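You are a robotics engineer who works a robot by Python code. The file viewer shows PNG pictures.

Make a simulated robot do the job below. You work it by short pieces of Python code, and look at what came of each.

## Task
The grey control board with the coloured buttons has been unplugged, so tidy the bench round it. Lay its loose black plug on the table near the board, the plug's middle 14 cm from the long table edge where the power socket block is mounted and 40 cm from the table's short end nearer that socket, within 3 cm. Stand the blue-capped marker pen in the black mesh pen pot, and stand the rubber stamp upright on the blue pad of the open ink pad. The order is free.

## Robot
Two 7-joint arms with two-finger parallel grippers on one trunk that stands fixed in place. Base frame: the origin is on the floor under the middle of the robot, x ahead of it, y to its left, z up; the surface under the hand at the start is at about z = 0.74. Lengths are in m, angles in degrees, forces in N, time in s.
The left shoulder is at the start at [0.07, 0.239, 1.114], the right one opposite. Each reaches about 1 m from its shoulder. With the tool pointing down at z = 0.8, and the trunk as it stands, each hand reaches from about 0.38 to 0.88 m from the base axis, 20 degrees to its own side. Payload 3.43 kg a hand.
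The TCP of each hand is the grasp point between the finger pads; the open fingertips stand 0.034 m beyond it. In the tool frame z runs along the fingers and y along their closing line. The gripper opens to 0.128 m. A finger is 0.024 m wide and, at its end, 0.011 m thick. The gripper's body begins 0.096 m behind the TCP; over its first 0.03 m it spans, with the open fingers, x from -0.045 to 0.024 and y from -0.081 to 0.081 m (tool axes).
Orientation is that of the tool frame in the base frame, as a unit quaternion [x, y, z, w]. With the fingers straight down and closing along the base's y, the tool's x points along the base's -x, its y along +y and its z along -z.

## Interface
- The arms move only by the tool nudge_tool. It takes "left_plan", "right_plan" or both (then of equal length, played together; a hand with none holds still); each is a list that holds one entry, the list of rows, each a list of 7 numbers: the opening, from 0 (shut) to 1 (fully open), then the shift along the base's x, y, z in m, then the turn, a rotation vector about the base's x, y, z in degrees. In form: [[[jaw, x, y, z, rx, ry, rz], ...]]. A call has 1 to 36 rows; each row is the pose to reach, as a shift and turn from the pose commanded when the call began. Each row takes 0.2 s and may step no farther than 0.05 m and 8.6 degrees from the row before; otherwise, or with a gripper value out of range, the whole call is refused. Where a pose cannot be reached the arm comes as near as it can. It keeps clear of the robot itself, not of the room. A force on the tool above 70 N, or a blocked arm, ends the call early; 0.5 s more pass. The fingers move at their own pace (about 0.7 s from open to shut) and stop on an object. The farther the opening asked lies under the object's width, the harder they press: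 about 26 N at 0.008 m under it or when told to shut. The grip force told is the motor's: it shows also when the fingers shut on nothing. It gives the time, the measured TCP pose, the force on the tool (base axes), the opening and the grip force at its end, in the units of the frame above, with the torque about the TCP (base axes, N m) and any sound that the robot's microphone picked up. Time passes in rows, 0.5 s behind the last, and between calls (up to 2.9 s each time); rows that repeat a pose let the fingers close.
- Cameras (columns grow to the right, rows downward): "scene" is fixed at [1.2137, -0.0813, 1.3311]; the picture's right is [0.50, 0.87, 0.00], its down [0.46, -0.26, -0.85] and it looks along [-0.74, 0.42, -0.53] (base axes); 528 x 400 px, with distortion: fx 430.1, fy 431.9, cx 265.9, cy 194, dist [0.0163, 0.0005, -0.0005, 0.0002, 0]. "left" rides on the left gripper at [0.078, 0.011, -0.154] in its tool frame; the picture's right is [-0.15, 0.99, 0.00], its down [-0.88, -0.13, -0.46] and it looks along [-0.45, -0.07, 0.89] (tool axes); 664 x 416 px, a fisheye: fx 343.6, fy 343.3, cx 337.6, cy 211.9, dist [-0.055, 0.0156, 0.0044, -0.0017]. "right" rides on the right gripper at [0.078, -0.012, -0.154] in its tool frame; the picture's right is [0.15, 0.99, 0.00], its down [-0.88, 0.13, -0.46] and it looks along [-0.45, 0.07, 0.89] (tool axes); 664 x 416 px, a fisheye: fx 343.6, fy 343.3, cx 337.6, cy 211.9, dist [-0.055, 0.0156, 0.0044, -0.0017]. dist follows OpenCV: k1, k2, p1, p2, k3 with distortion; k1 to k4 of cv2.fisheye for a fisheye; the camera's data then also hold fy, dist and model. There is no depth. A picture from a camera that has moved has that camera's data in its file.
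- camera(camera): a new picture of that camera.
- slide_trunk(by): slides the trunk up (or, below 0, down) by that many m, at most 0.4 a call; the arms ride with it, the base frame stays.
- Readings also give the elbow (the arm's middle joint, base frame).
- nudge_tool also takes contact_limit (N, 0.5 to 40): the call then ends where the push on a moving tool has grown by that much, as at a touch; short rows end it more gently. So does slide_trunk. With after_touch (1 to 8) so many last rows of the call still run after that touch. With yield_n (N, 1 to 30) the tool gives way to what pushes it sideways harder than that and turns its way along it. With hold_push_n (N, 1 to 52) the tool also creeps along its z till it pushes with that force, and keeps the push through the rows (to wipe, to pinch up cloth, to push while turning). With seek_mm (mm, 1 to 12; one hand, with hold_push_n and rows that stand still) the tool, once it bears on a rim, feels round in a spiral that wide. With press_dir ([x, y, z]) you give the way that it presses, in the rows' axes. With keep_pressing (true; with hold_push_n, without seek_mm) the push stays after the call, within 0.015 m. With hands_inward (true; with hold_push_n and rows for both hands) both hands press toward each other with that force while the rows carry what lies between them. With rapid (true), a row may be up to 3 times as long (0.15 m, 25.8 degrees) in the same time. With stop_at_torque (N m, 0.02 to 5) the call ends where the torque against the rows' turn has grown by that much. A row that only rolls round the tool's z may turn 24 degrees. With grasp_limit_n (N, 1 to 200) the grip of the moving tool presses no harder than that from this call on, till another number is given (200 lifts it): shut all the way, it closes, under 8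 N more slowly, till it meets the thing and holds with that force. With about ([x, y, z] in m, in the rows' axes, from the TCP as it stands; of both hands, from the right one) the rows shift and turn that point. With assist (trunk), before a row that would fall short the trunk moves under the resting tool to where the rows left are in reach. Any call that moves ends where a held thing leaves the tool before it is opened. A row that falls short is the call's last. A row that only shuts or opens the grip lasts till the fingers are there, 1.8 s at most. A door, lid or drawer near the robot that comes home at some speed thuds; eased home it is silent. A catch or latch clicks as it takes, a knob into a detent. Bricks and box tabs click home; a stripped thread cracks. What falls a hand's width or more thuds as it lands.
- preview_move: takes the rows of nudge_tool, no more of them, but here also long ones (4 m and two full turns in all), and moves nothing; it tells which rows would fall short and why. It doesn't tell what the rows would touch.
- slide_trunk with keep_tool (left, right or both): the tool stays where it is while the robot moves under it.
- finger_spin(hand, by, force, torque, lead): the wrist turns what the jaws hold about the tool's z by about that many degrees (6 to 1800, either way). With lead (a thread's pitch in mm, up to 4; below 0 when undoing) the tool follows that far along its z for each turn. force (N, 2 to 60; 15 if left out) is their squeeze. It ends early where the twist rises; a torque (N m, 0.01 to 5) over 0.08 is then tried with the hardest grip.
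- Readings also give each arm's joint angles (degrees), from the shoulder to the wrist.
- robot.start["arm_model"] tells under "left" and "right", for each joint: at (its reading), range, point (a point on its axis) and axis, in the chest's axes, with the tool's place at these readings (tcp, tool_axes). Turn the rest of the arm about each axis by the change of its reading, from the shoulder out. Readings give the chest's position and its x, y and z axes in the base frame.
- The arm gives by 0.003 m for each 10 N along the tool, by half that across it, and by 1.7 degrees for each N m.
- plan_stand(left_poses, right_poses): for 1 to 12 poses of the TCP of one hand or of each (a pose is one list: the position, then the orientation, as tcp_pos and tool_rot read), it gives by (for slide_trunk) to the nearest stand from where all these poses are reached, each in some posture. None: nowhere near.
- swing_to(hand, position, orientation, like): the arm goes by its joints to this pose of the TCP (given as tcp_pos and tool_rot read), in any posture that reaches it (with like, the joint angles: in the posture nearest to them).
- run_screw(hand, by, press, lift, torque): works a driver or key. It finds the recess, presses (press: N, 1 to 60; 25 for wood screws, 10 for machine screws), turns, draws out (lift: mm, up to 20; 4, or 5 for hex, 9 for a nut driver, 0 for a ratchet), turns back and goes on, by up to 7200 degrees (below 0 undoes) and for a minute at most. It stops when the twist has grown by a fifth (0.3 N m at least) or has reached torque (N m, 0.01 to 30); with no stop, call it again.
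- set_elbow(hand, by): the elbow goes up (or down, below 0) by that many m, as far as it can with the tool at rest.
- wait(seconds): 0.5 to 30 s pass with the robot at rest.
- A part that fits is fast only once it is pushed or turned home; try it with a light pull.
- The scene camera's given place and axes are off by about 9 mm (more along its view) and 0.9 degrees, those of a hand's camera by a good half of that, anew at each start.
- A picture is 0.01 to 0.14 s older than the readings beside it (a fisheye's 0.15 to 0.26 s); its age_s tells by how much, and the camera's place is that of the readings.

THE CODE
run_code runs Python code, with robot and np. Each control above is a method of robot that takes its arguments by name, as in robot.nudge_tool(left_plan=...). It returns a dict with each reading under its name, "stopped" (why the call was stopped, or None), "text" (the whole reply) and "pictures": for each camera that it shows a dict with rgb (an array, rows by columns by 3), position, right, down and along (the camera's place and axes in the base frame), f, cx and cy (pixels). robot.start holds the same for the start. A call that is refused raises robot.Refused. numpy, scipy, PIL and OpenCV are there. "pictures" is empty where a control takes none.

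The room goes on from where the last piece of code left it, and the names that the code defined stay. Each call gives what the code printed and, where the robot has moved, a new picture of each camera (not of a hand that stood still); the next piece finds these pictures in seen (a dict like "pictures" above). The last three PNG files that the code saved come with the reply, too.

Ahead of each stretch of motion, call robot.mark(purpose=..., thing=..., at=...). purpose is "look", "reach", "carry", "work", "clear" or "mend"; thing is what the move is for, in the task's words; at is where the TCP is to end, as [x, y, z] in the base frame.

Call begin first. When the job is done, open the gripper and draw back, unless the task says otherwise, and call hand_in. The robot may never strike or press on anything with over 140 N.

Request:
begin()

```text
The code runs in /workdir/runs/start0.
time_s: 0.0
left_tcp_pos: [0.3711, 0.4362, 1.1275]
left_tool_rot: [0.0, 1.0, -0.001, -0.001]
left_contact_force: [0.5, -0.5, 1.1]
left_torque: [0.01, -0.02, 0.0]
left_grip_width: 0.1282
left_grasp_force: 0.1
left_joint angles: [2.9, 115.7, 22.6, 122.0, -54.8, 95.8, -141.6]
left_elbow: [0.0886, 0.6215, 1.3129]
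right_tcp_pos: [0.6478, 0.0234, 1.1295]
right_tool_rot: [0.001, 1.0, -0.001, -0.001]
right_contact_force: [0.0, -0.2, -0.1]
right_torque: [-0.02, -0.01, 0.0]
right_grip_width: 0.1281
right_grasp_force: 0.0
right_joint angles: [105.5, 4.7, -73.5, 65.4, -82.7, 112.2, -115.6]
right_elbow: [0.4806, -0.2448, 1.2393]
trunk travel left (down, up): [-0.594, 0.346]
chest position: [0.0032, 0.002, 1.1132]
chest axes: [[1.0, 0.0, -0.0034], [0.0, 1.0, -0.0019], [0.0034, 0.0019, 1.0]]
at 0 s; pictures: scene, right, left
```

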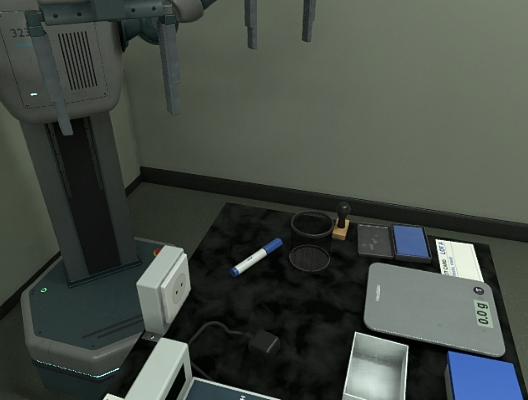

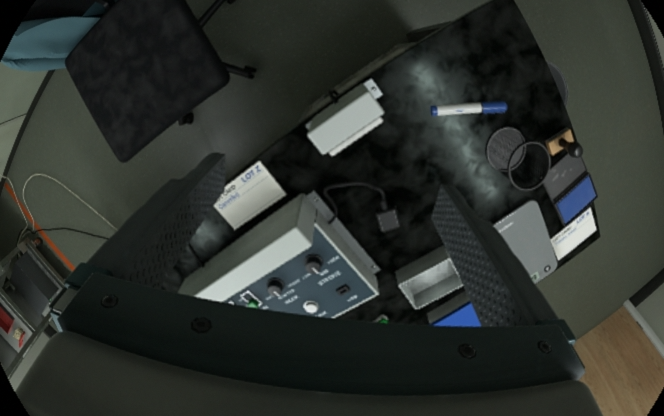

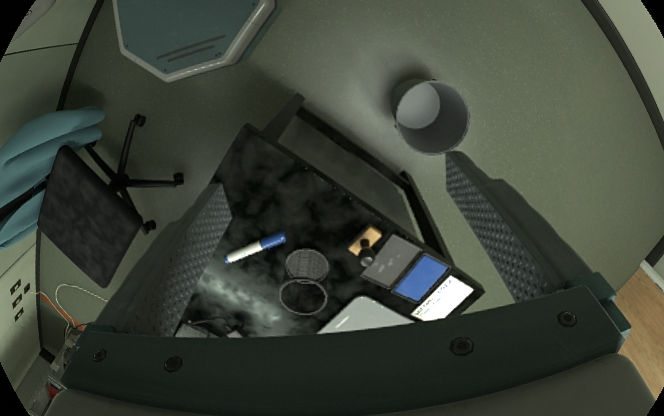

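```python
import cv2, json
from PIL import Image
from scipy.spatial.transform import Rotation as R
S=robot.start
print(S.keys())
for k,p in S['pictures'].items():
    print(k,{a:(b if a!='rgb' else b.shape) for a,b in p.items()})
print(S['arm_model'])
def save(p,name,box=None,z=3,gam=0.7):
    im=p['rgb']
    if box is not None: im=im[box[1]:box[3],box[0]:box[2]]
    im=(255*(im/255.)**gam).astype(np.uint8)
    im=cv2.resize(im,None,fx=z,fy=z,interpolation=cv2.INTER_CUBIC)
    Image.fromarray(im).save(name)
P0=S['pictures']
for k in P0: save(P0[k],k+'0.png',z=2.5)
```

```text
dict_keys(['stopped', 'text', 'time_s', 'left_tcp_pos', 'left_tool_rot', 'left_contact_force', 'left_torque', 'left_grip_width', 'left_grasp_force', 'left_joint angles', 'left_elbow', 'right_tcp_pos', 'right_tool_rot', 'right_contact_force', 'right_torque', 'right_grip_width', 'right_grasp_force', 'right_joint angles', 'right_elbow', 'trunk travel left (down, up)', 'chest position', 'chest axes', 'pictures', 'arm_model'])
scene {'position': array([ 1.2137, -0.0813,  1.3311]), 'right': array([0.496 , 0.8683, 0.    ]), 'down': array([ 0.4622, -0.264 , -0.8466]), 'along': array([-0.7351,  0.4199, -0.5322]), 'f': 430.1, 'cx': 265.9, 'cy': 194.0, 'fy': 431.9, 'dist': array([ 0.0163,  0.0005, -0.0005,  0.0002,  0.    ]), 'model': 'radial', 'age_s': 0.04, 'rgb': (400, 528, 3)}
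right {'position': array([0.5704, 0.012 , 1.2838]), 'right': array([-1.454e-01,  9.893e-01, -9.000e-04]), 'down': array([0.8813, 0.13  , 0.4545]), 'along': array([ 0.4497,  0.0653, -0.8907]), 'f': 343.6, 'cx': 337.6, 'cy': 211.9, 'fy': 343.3, 'dist': array([-0.055 ,  0.0156,  0.0044, -0.0017]), 'model': 'fisheye', 'age_s': 0.183, 'rgb': (416, 664, 3)}
left {'position': array([0.2956, 0.4476, 1.2819]), 'right': array([ 0.1469,  0.9891, -0.0017]), 'down': array([ 0.8807, -0.13  ,  0.4553]), 'along': array([ 0.4502, -0.0684, -0.8903]), 'f': 343.6, 'cx': 337.6, 'cy': 211.9, 'fy': 343.3, 'dist': array([-0.055 ,  0.0156,  0.0044, -0.0017]), 'model': 'fisheye', 'age_s': 0.201, 'rgb': (416, 664, 3)}
{'left': {'at': [2.86, 115.66, 22.57, 122.0, -54.85, 95.84, -141.56], 'range': [[-66.0, 170.0], [-23.0, 147.0], [-147.0, 147.0], [2.0, 144.0], [-164.0, 164.0], [-115.0, 115.0], [-172.0, 172.0]], 'point': [[0.0662, 0.1612, 0.0009], [0.0662, 0.2373, 0.001], [0.0632, 0.3531, 0.0568], [0.0858, 0.6177, 0.1999], [0.1846, 0.5731, 0.23], [0.3628, 0.4314, 0.2539], [0.3631, 0.4316, 0.1989]], 'axis': [[0.0, -1.0, -0.0019], [0.9986, -0.0001, 0.0534], [0.0231, -0.9005, -0.4342], [0.4277, 0.4014, -0.8099], [-0.7785, 0.6188, -0.1044], [0.6218, 0.7832, 0.0057], [-0.0057, -0.0028, 1.0]], 'slides': [False, False, False, False, False, False, False], 'tcp': [0.3642, 0.4321, 0.0179], 'tool_axes': [[-1.0, 0.0001, -0.0057], [0.0001, 1.0, 0.0028], [0.0057, 0.0028, -1.0]]}, 'right': {'at': [105.48, 4.72, -73.46, 65.42, -82.73, 112.19, -115.63], 'range': [[-66.0, 170.0], [-23.0, 147.0], [-147.0, 147.0], [2.0, 144.0], [-164.0, 164.0], [-115.0, 115.0], [-172.0, 172.0]], 'point': [[0.0662, -0.1654, 0.0003], [0.0662, -0.2415, 0.0001], [0.1895, -0.2522, 0.0347], [0.4772, -0.2458, 0.1251], [0.5486, -0.1714, 0.1702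], [0.6398, 0.0194, 0.2577], [0.6401, 0.0196, 0.2027]], 'axis': [[0.0, -1.0, -0.0019], [0.2702, 0.0018, -0.9628], [0.9595, -0.0828, 0.2691], [-0.2815, -0.2854, 0.9161], [0.3982, 0.8339, 0.3822], [-0.9016, 0.4325, -0.0042], [0.0059, 0.0026, -1.0]], 'slides': [False, False, False, False, False, False, False], 'tcp': [0.6411, 0.02, 0.0217], 'tool_axes': [[-1.0, 0.0, -0.0059], [0.0, 1.0, 0.0026], [0.0059, 0.0026, -1.0]]}}
at 0 s; pictures: scene0.png, right0.png, left0.png
```

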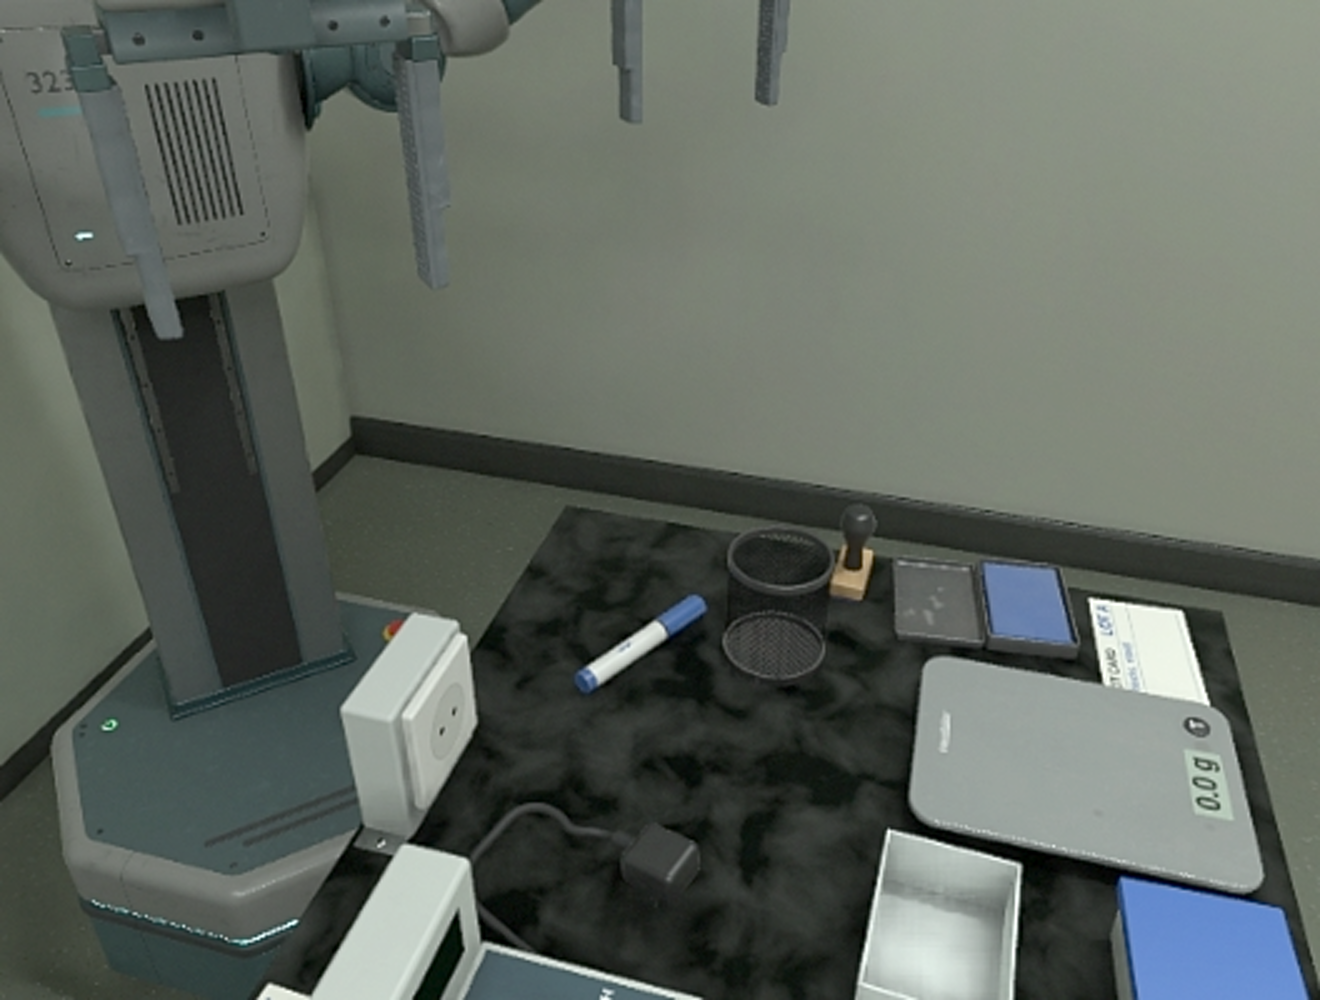

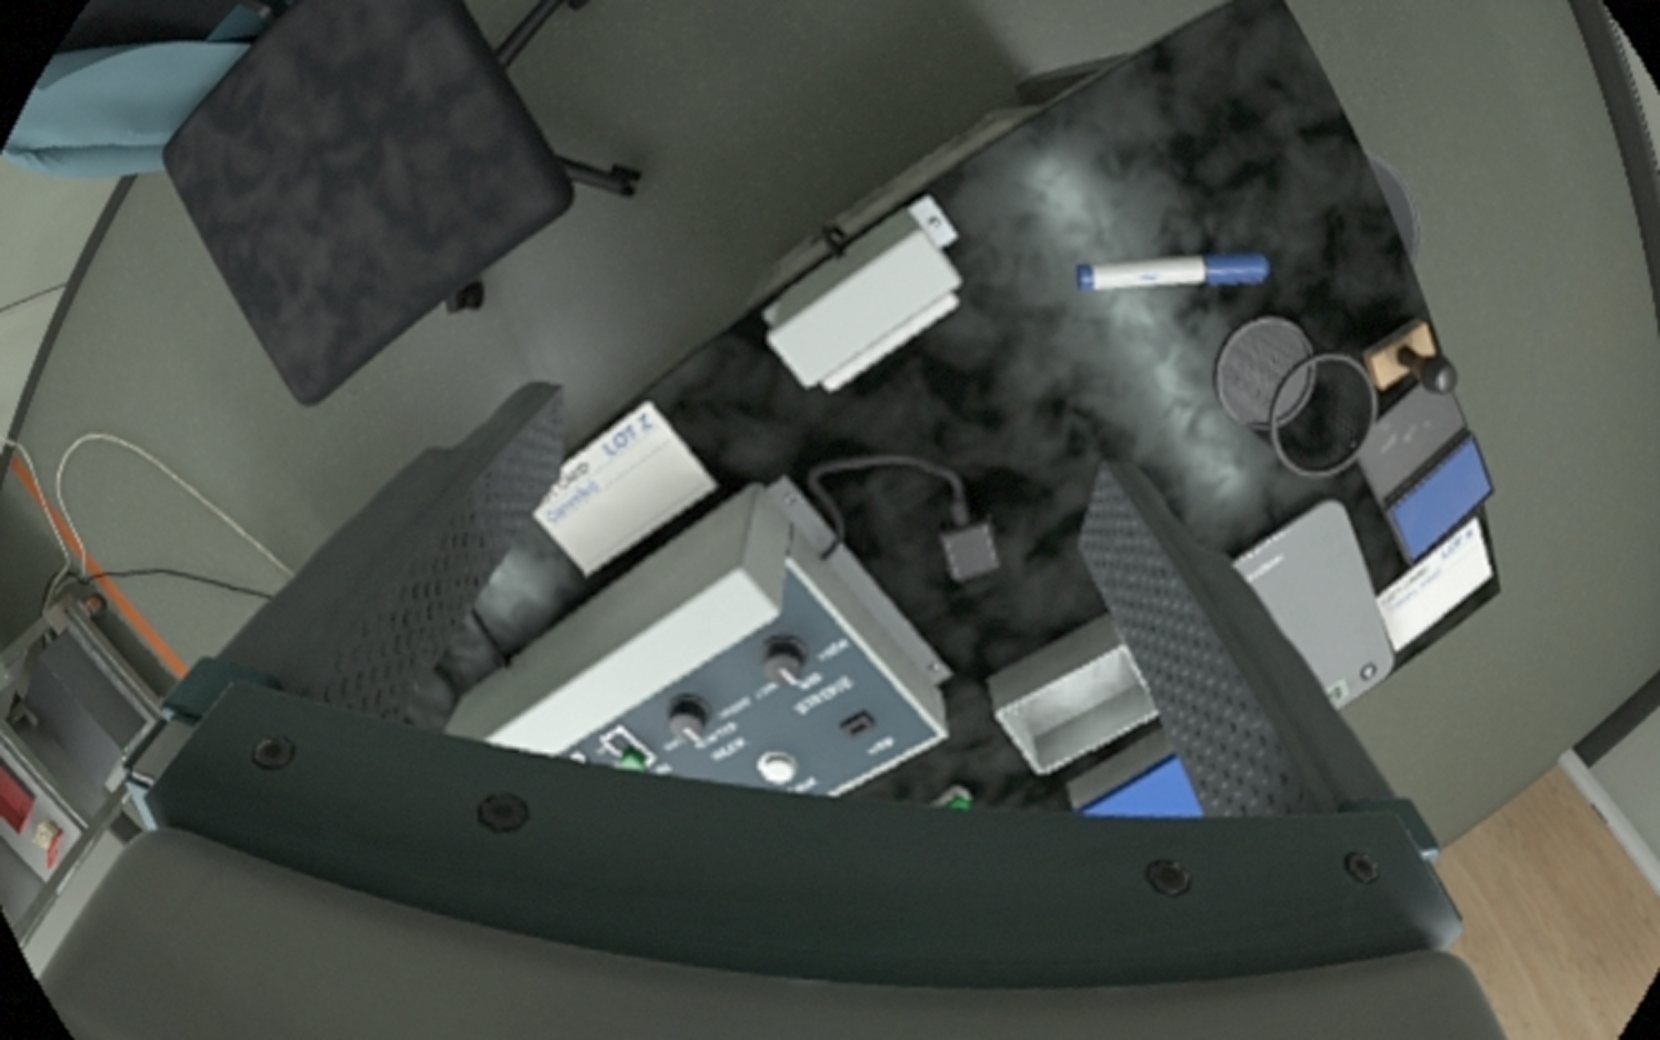

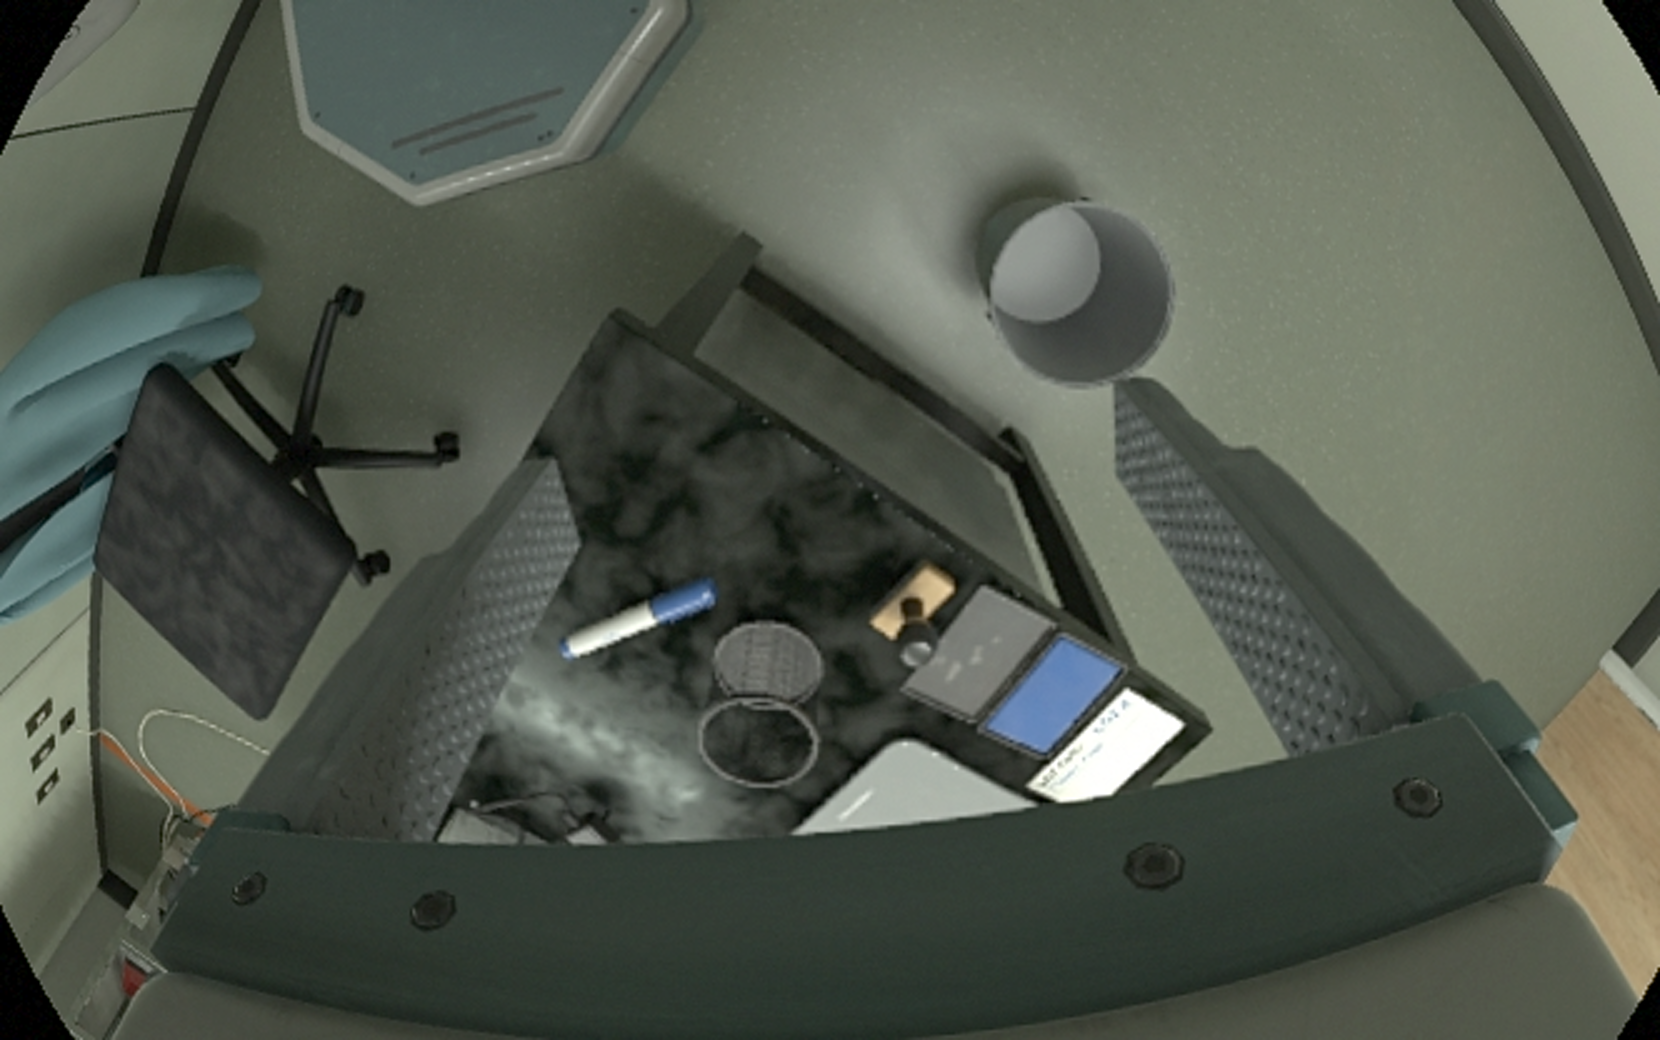

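```python
def K(p): return np.array([[p['f'],0,p['cx']],[0,p['fy'],p['cy']],[0,0,1.]])
def Rc(p):
    M=np.stack([p['right'],p['down'],p['along']],1)
    u,s,v=np.linalg.svd(M); return u@v
def ray(p,uv):
    uv=np.array(uv,float).reshape(-1,1,2)
    if p['model']=='fisheye': n=cv2.fisheye.undistortPoints(uv,K(p),np.array(p['dist'],float))
    else: n=cv2.undistortPoints(uv,K(p),np.array(p['dist'],float))
    n=n.reshape(-1,2); d=np.c_[n,np.ones(len(n))]@Rc(p).T
    return d/np.linalg.norm(d,axis=1,keepdims=True)
def proj(p,X):
    X=np.array(X,float).reshape(-1,3); c=(X-p['position'])@Rc(p)
    if p['model']=='fisheye':
        r=np.hypot(c[:,0],c[:,1])+1e-12; th=np.arctan2(r,c[:,2]); k=p['dist']
        td=th*(1+k[0]*th**2+k[1]*th**4+k[2]*th**6+k[3]*th**8)
        return np.c_[p['f']*td*c[:,0]/r+p['cx'],p['fy']*td*c[:,1]/r+p['cy']]
    x=c[:,0]/c[:,2];y=c[:,1]/c[:,2];k1,k2,p1,p2,k3=p['dist'];r2=x*x+y*y
    q=1+k1*r2+k2*r2**2+k3*r2**3
    return np.c_[p['f']*(x*q+2*p1*x*y+p2*(r2+2*x*x))+p['cx'],p['fy']*(y*q+p1*(r2+2*y*y)+2*p2*x*y)+p['cy']]
def onz(p,uv,z):
    d=ray(p,uv); t=(z-p['position'][2])/d[:,2]; return p['position']+d*t[:,None]
def tri(obs):
    A=np.zeros((3,3));b=np.zeros(3)
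    for p,uv in obs:
        d=ray(p,uv)[0];M=np.eye(3)-np.outer(d,d);A+=M;b+=M@p['position']
    X=np.linalg.solve(A,b)
    return X,[np.round(proj(p,X)[0]-np.array(uv),1) for p,uv in obs]
def snap(cam,n=6):
    ps=[robot.camera(camera=cam)['pictures'][cam] for i in range(n)]
    p=dict(ps[-1]); p['rgb']=np.mean([q['rgb'].astype(float) for q in ps],0)
    return p
def crop(p,name,box,z=6,gam=0.6,step=10,pts=None):
    im=np.array(p['rgb'],float)[box[1]:box[3],box[0]:box[2]]
    im=cv2.resize(im,None,fx=z,fy=z,interpolation=cv2.INTER_CUBIC).clip(0,255)
    im=np.ascontiguousarray((255*(im/255.)**gam).astype(np.uint8))
    for u in range(-(-box[0]//step)*step,box[2],step):
        x=int((u-box[0]+.5)*z); cv2.line(im,(x,0),(x,8),(255,255,0),1); cv2.putText(im,str(u),(x-12,20),0,0.38,(255,255,0),1)
        for v in range(-(-box[1]//step)*step,box[3],step):
            cv2.circle(im,(x,int((v-box[1]+.5)*z)),1,(255,255,0),-1)
    for v in range(-(-box[1]//step)*step,box[3],step):
        y=int((v-box[1]+.5)*z); cv2.line(im,(0,y),(8,y),(255,255,0),1); cv2.putText(im,str(v),(10,y+4),0,0.38,(255,255,0),1)
    if pts is not None:
        for u,v in proj(p,pts):
            cv2.circle(im,(int((u-box[0]+.5)*z),int((v-box[1]+.5)*z)),2,(255,0,0),-1)
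    Image.fromarray(im).save(name)
A={k:snap(k,8) for k in ['scene','left','right']}
crop(A['scene'],'a.png',(200,185,500,300),z=5)
crop(A['left'],'b.png',(210,110,500,340),z=5)
crop(A['right'],'c.png',(290,0,610,280),z=4)
```

```text
at 0 s; pictures: a.png, b.png, c.png
```

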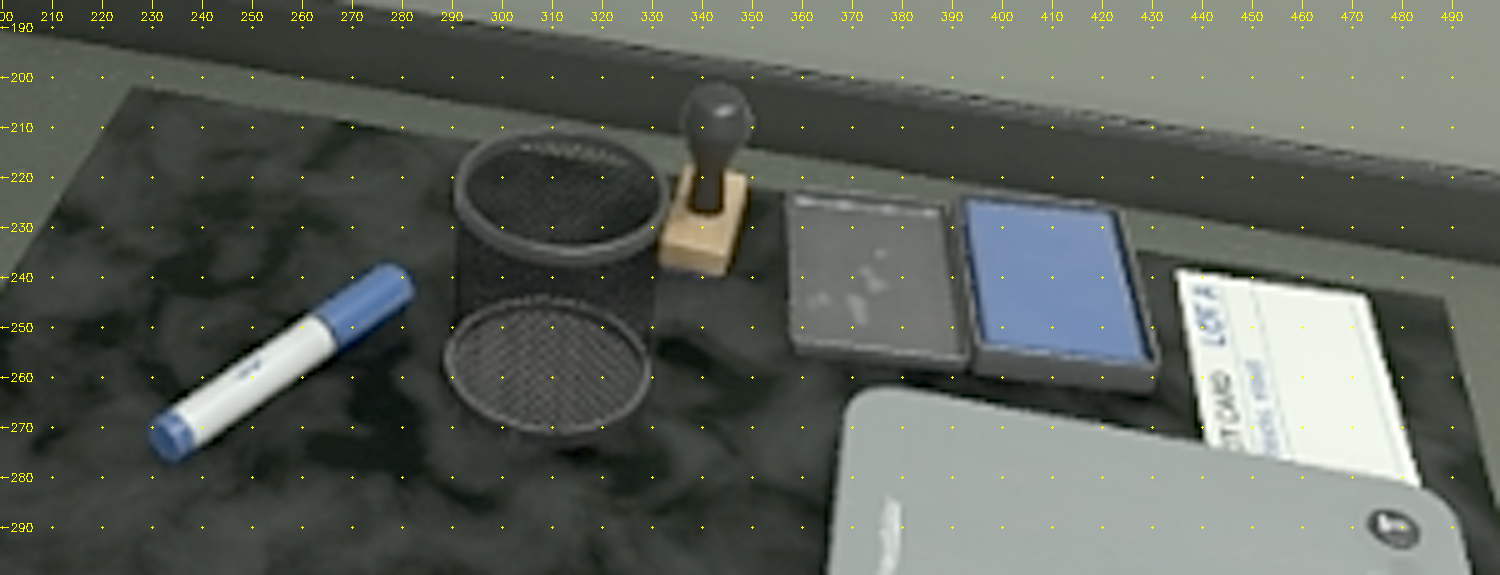

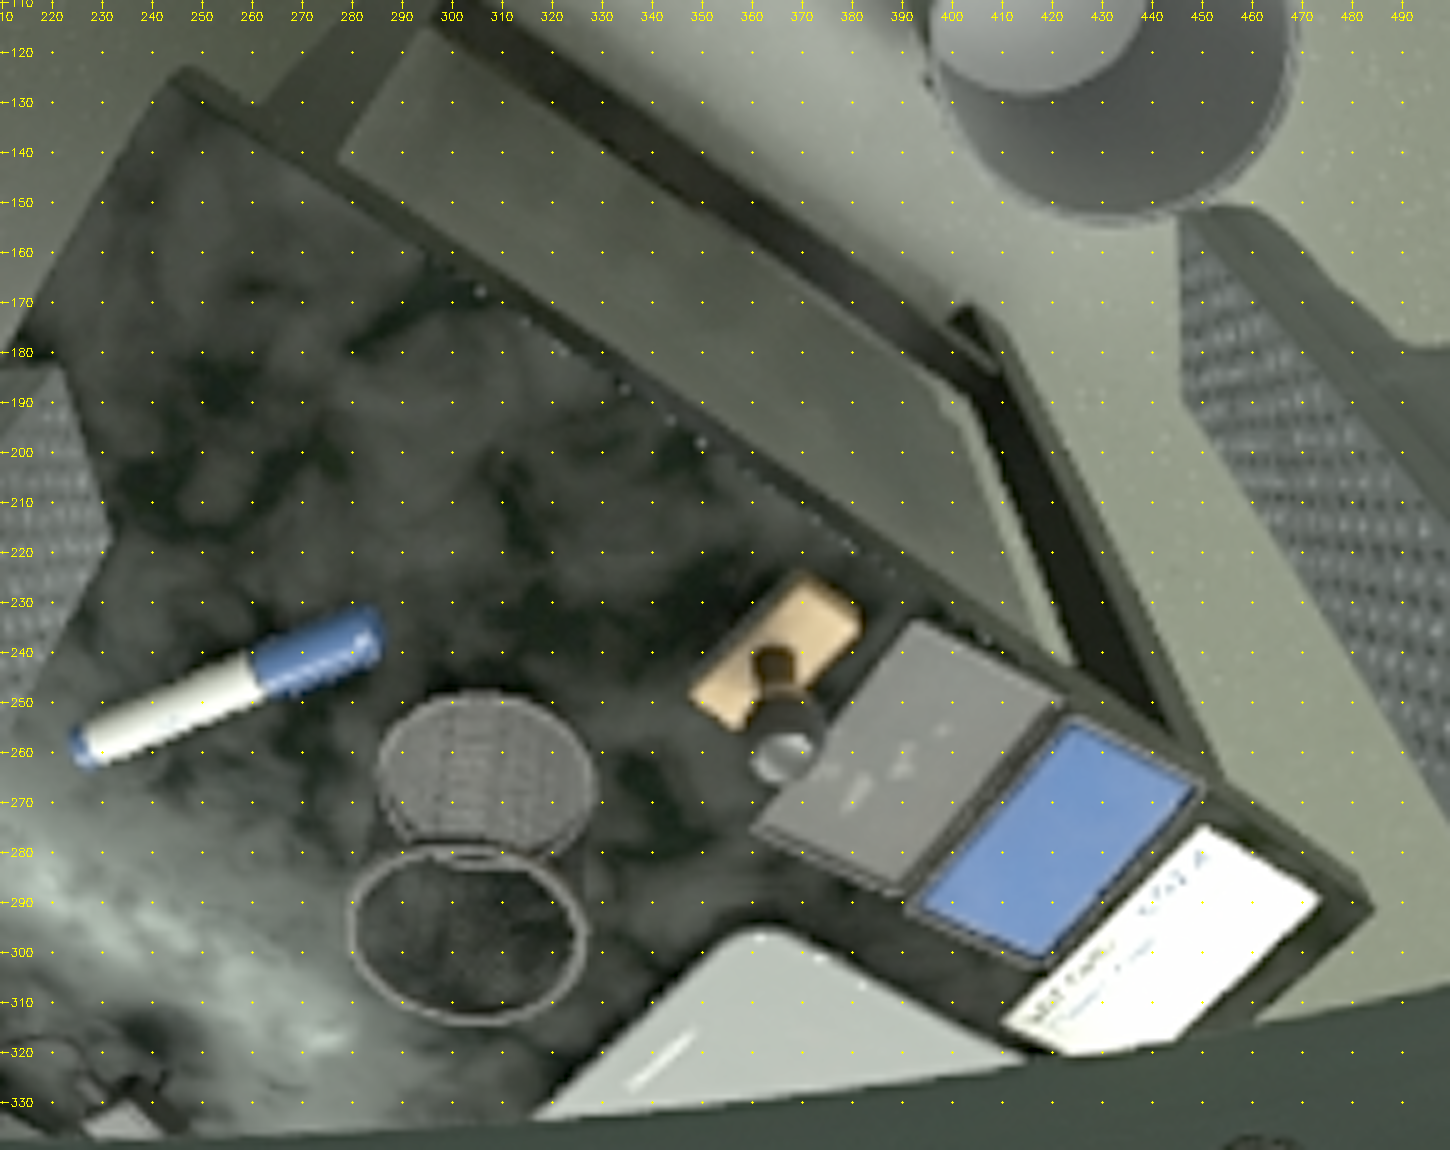

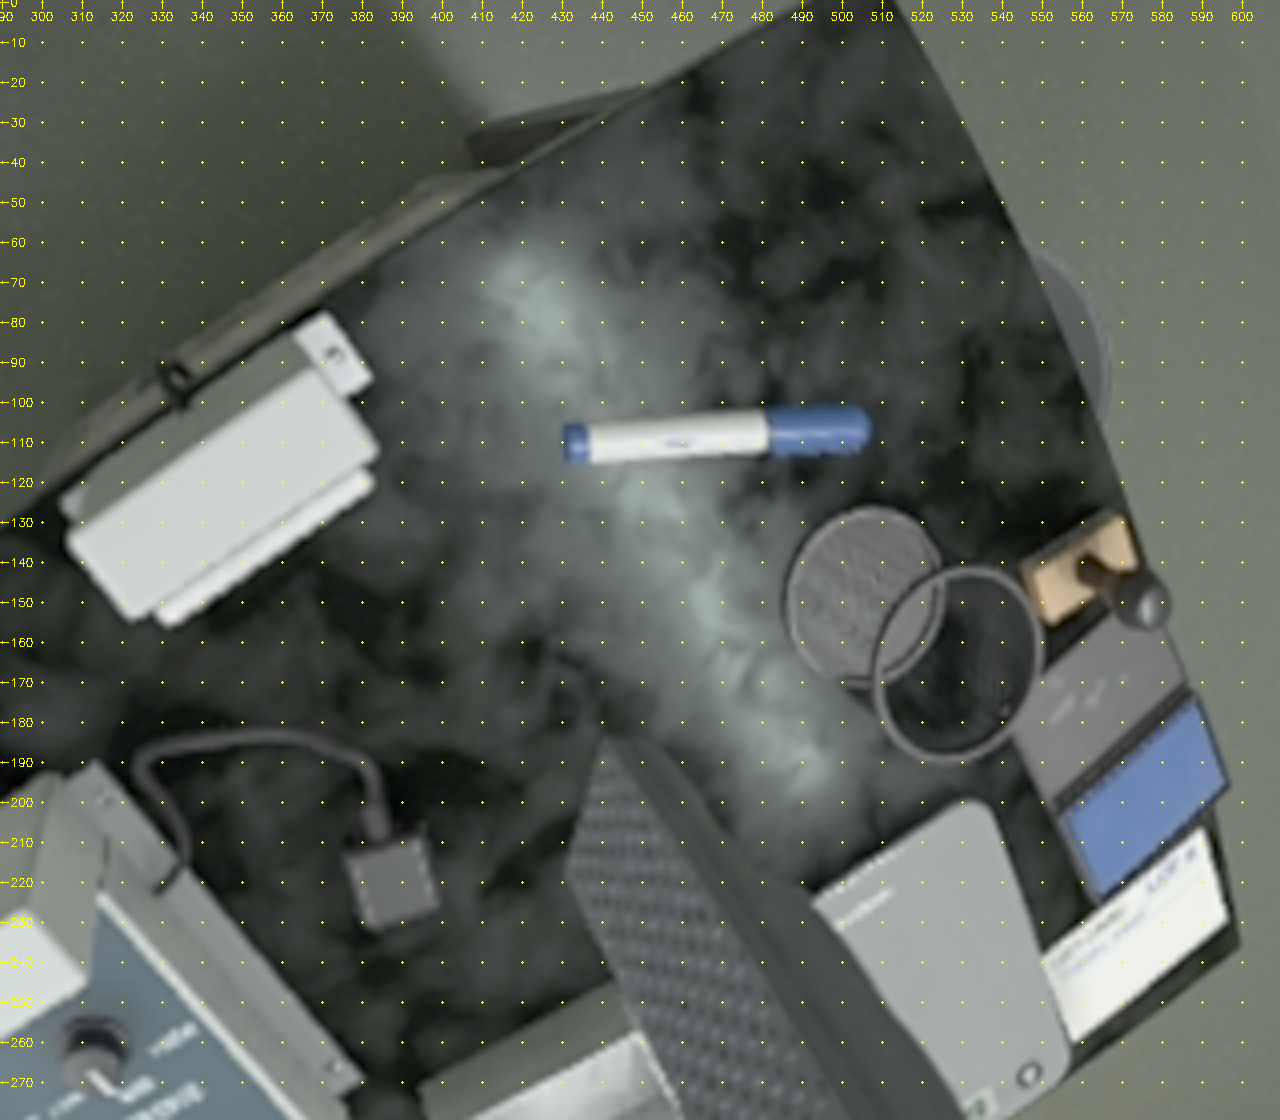

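```python
s,l,r=A['scene'],A['left'],A['right']
F={
'cornerA':[(s,(226,202)),(l,(243.5,126.5))],
'cornerB':[(s,(488.5,244)),(l,(484.5,291.5)),(r,(599.5,235))],
'card1':[(s,(434.5,238.5)),(l,(450.3,274.5)),(r,(590,206))],
'card2':[(s,(473,243.5)),(l,(474,289.5)),(r,(596.5,229.5))],
'card3':[(l,(409.7,314)),(r,(549.5,238))],
'pad1':[(s,(392.5,224.5)),(l,(424.3,254)),(r,(588.5,174))],
'pad2':[(s,(420.5,227.5)),(l,(447.5,267)),(r,(595.5,195.5))],
'pad3':[(s,(428.7,256.7)),(l,(416.5,301)),(r,(564.5,224))],
'pad4':[(s,(396,253)),(l,(393.5,290.7)),(r,(556,202))],
'capjoin':[(s,(264.7,250.5)),(l,(260.8,244.5)),(r,(481.5,107.5))],
'captip':[(s,(279.5,240.5)),(l,(285.7,236.5)),(r,(506.5,106.5))],
'penend':[(s,(233,273)),(l,(224.5,259.5)),(r,(431,110.3))],
'potbot':[(s,(309.2,257.7)),(l,(307,264.5)),(r,(505.5,148.7))],
'pottop':[(s,(312,223.3)),(l,(302.9,296.3)),(r,(528.7,165))],
'knob':[(s,(342.9,208.3)),(l,(366.6,259.5)),(r,(575.5,150))],
'stampc1':[(s,(332,234)),(l,(347.5,248.5)),(r,(547.5,144))],
'stampc2':[(s,(345,236)),(l,(357,255.5)),(r,(552,156))],
'stampc3':[(s,(349,219.5)),(l,(382,235)),(r,(574.5,141))],
}
for k,o in F.items():
    X,e=tri(o); print(k,X.round(4),e)
def ortho(p,name,z,xr=(0.25,1.05),yr=(-0.2,0.8),res=0.0008,gam=0.6):
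    xs=np.arange(xr[0],xr[1],res);ys=np.arange(yr[0],yr[1],res)
    Y,X=np.meshgrid(ys,xs)
    uv=proj(p,np.c_[X.ravel(),Y.ravel(),np.full(X.size,z)]).reshape(*X.shape,2).astype(np.float32)
    im=cv2.remap(np.array(p['rgb'],np.float32),uv[...,0],uv[...,1],cv2.INTER_CUBIC).clip(0,255)
    im=np.ascontiguousarray((255*(im/255.)**gam).astype(np.uint8))
    st=0.05 if res>0.0005 else 0.02
    for x in np.arange(np.ceil(xr[0]/st)*st,xr[1],st):
        i=int((x-xr[0])/res); cv2.putText(im,'%.2f'%x,(2,i+4),0,0.4,(255,255,0),1)
        for y in np.arange(np.ceil(yr[0]/st)*st,yr[1],st):
            j=int((y-yr[0])/res); cv2.circle(im,(j,i),1,(255,255,0),-1); cv2.putText(im,'%.2f'%y,(j-14,12),0,0.4,(255,255,0),1)
    Image.fromarray(im).save(name)
ortho(s,'a.png',0.74);ortho(l,'b.png',0.74);ortho(r,'c.png',0.74)
```

```text
cornerA [0.3888 0.2767 0.7456] [array([0.3, 0. ]), array([-0.4, -0.1])]
cornerB [0.8158 0.7007 0.7392] [array([-0.2,  1.3]), array([-0.9, -0.3]), array([1.6, 0.6])]
card1 [0.7465 0.6134 0.7416] [array([0.2, 1. ]), array([-1.1, -0.1]), array([1.4, 0.1])]
card2 [0.8    0.6716 0.7428] [array([0.5, 0.7]), array([-1.1, -0.2]), array([1.2, 0.1])]
card3 [0.8437 0.5261 0.7388] [array([-0.5, -0.9]), array([0.4, 1. ])]
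pad1 [0.6745 0.555  0.7549] [array([-0.,  1.]), array([-0.9, -0.1]), array([1.4, 0.2])]
pad2 [0.7146 0.6019 0.7556] [array([0.6, 0.8]), array([-1.3,  0.1]), array([ 1.4, -0.3])]
pad3 [0.794  0.5385 0.756 ] [array([-0.1,  1.2]), array([-0.6,  0.4]), array([ 1.4, -0.2])]
pad4 [0.752  0.49   0.7559] [array([-0.1,  1. ]), array([-1.3, -0.9]), array([1.7, 1.2])]
capjoin [0.6101 0.2578 0.7563] [array([-1.2,  0.7]), array([0.9, 1. ]), array([ 0.9, -0.7])]
captip [0.5973 0.3053 0.7554] [array([0.4, 0.6]), array([-0.9, -0. ]), array([ 0.9, -0.1])]
penend [0.6356 0.1727 0.7541] [array([-1.1,  0.5]), array([0.6, 0.6]), array([ 0.8, -0.4])]
potbot [0.6704 0.3305 0.749 ] [array([-0.3,  1.4]), array([-0.6,  0.9]), array([ 1.8, -0.7])]
pottop [0.6719 0.3297 0.8379] [array([-0.6,  1.1]), array([-0.6, -0.1]), array([1.8, 0.7])]
knob [0.629  0.4443 0.8097] [array([0.2, 0.8]), array([-1.3, -0.5]), array([1.5, 0.6])]
stampc1 [0.6388 0.413  0.7583] [array([0.2, 1. ]), array([-0.5,  0.9]), array([ 1.2, -1. ])]
stampc2 [0.6581 0.4306 0.7592] [array([-0.7,  1. ]), array([0.8, 1.5]), array([ 0.7, -1.2])]
stampc3 [0.617  0.4774 0.7607] [array([0.2, 0.9]), array([-0.8,  0.4]), array([ 1.2, -0.4])]
at 0 s; pictures: a.png, b.png, c.png
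```

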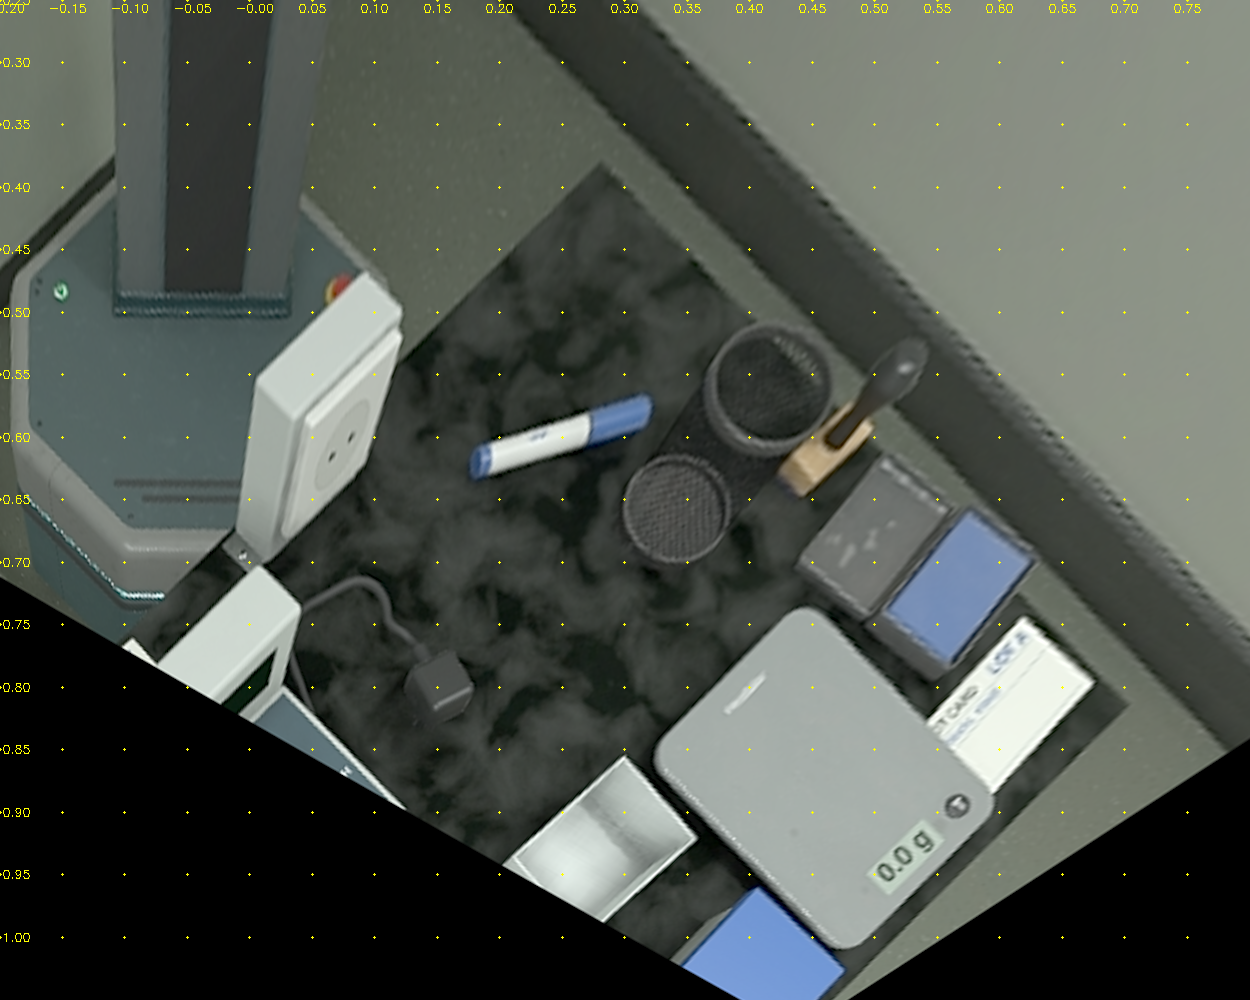

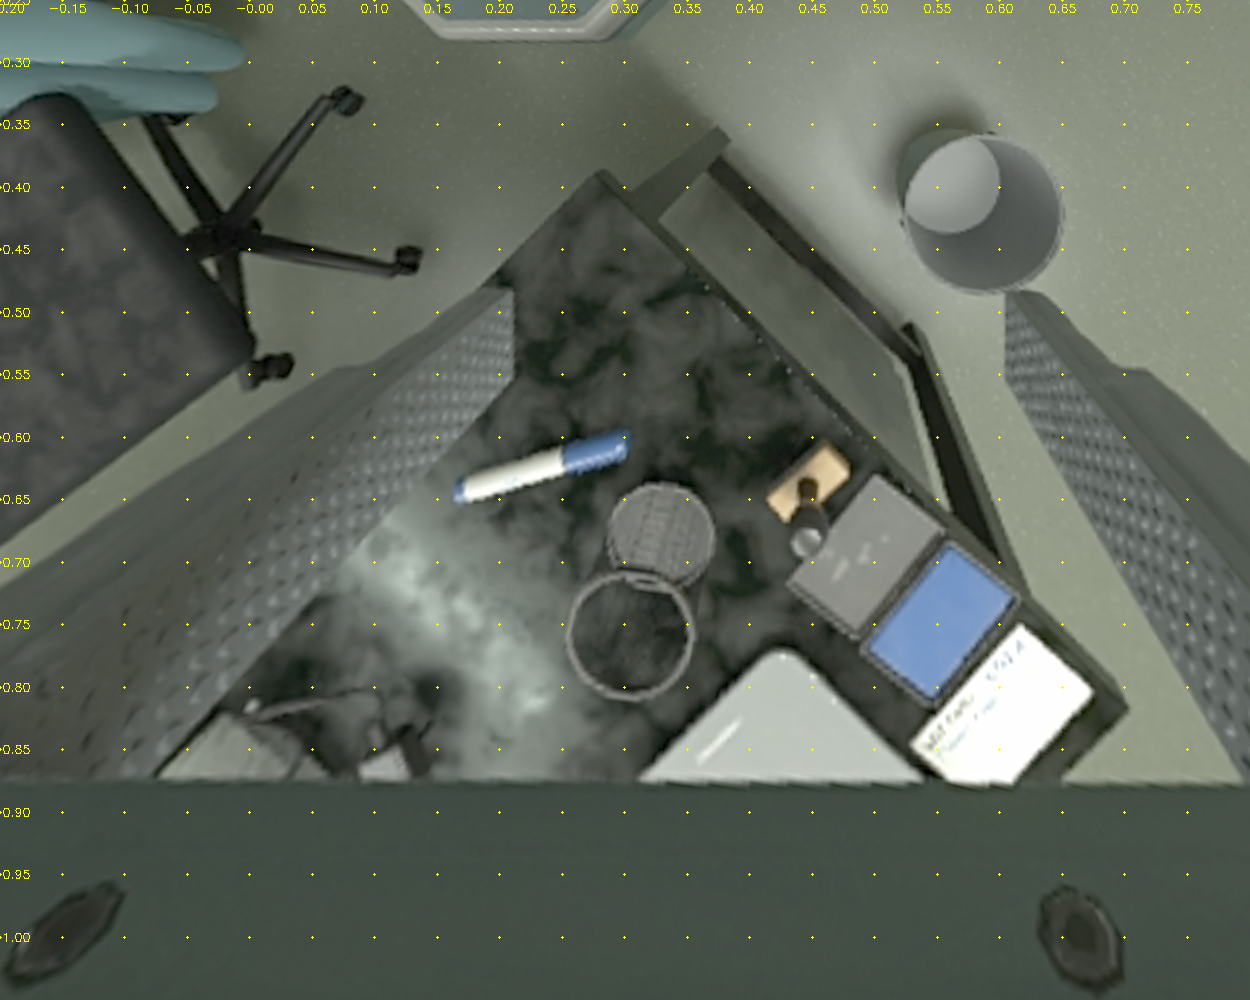

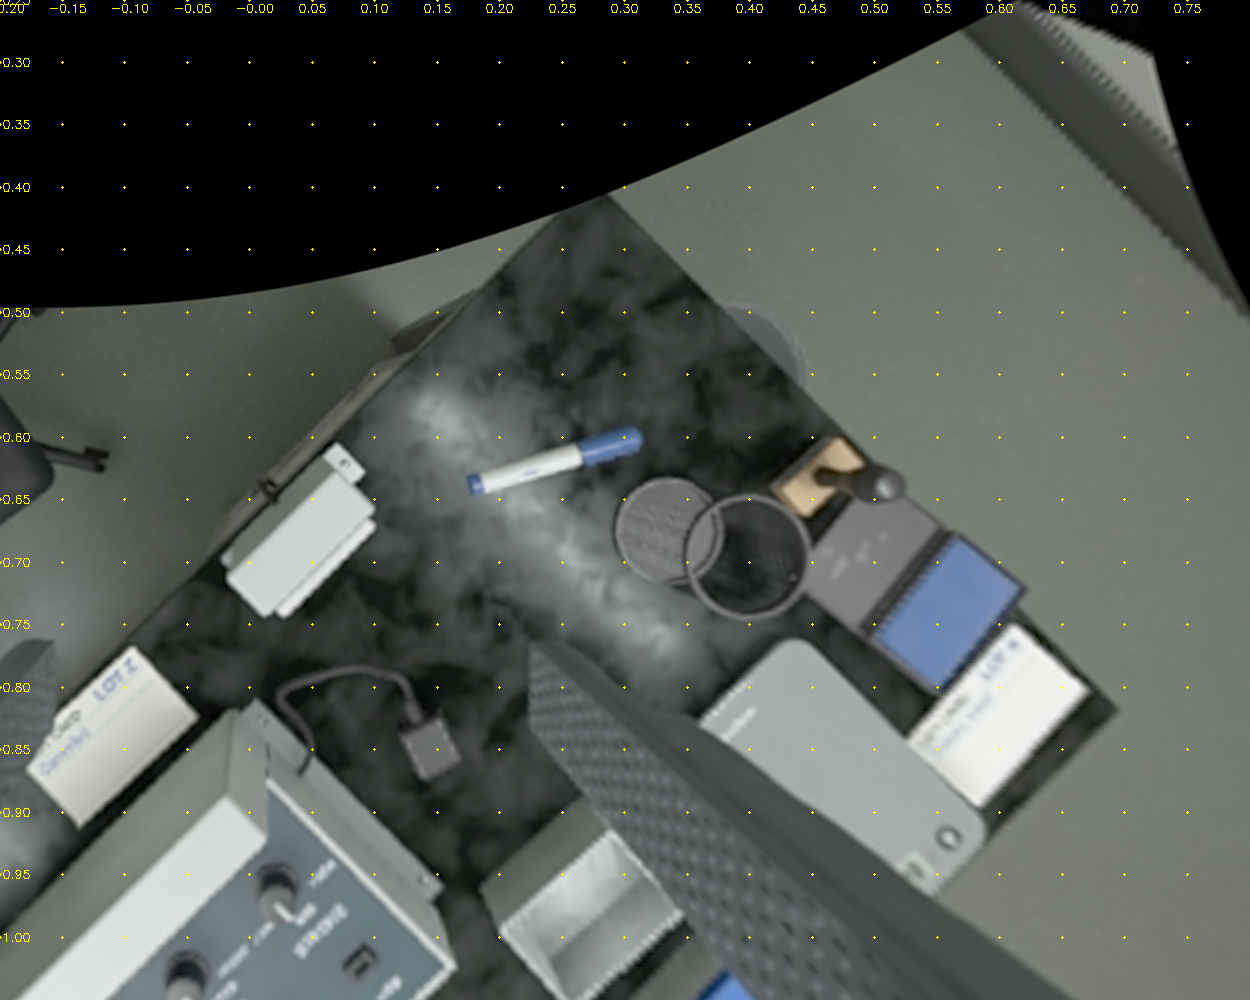

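```python
A={k:snap(k,24) for k in ['scene','left','right']}
s,l,r=A['scene'],A['left'],A['right']
crop(s,'a.png',(170,300,300,400),z=10,gam=0.45)
crop(r,'b.png',(300,165,420,265),z=10,gam=0.45)
crop(l,'c.png',(170,295,280,345),z=10,gam=0.45)
```

```text
at 0 s; pictures: a.png, b.png, c.png
```

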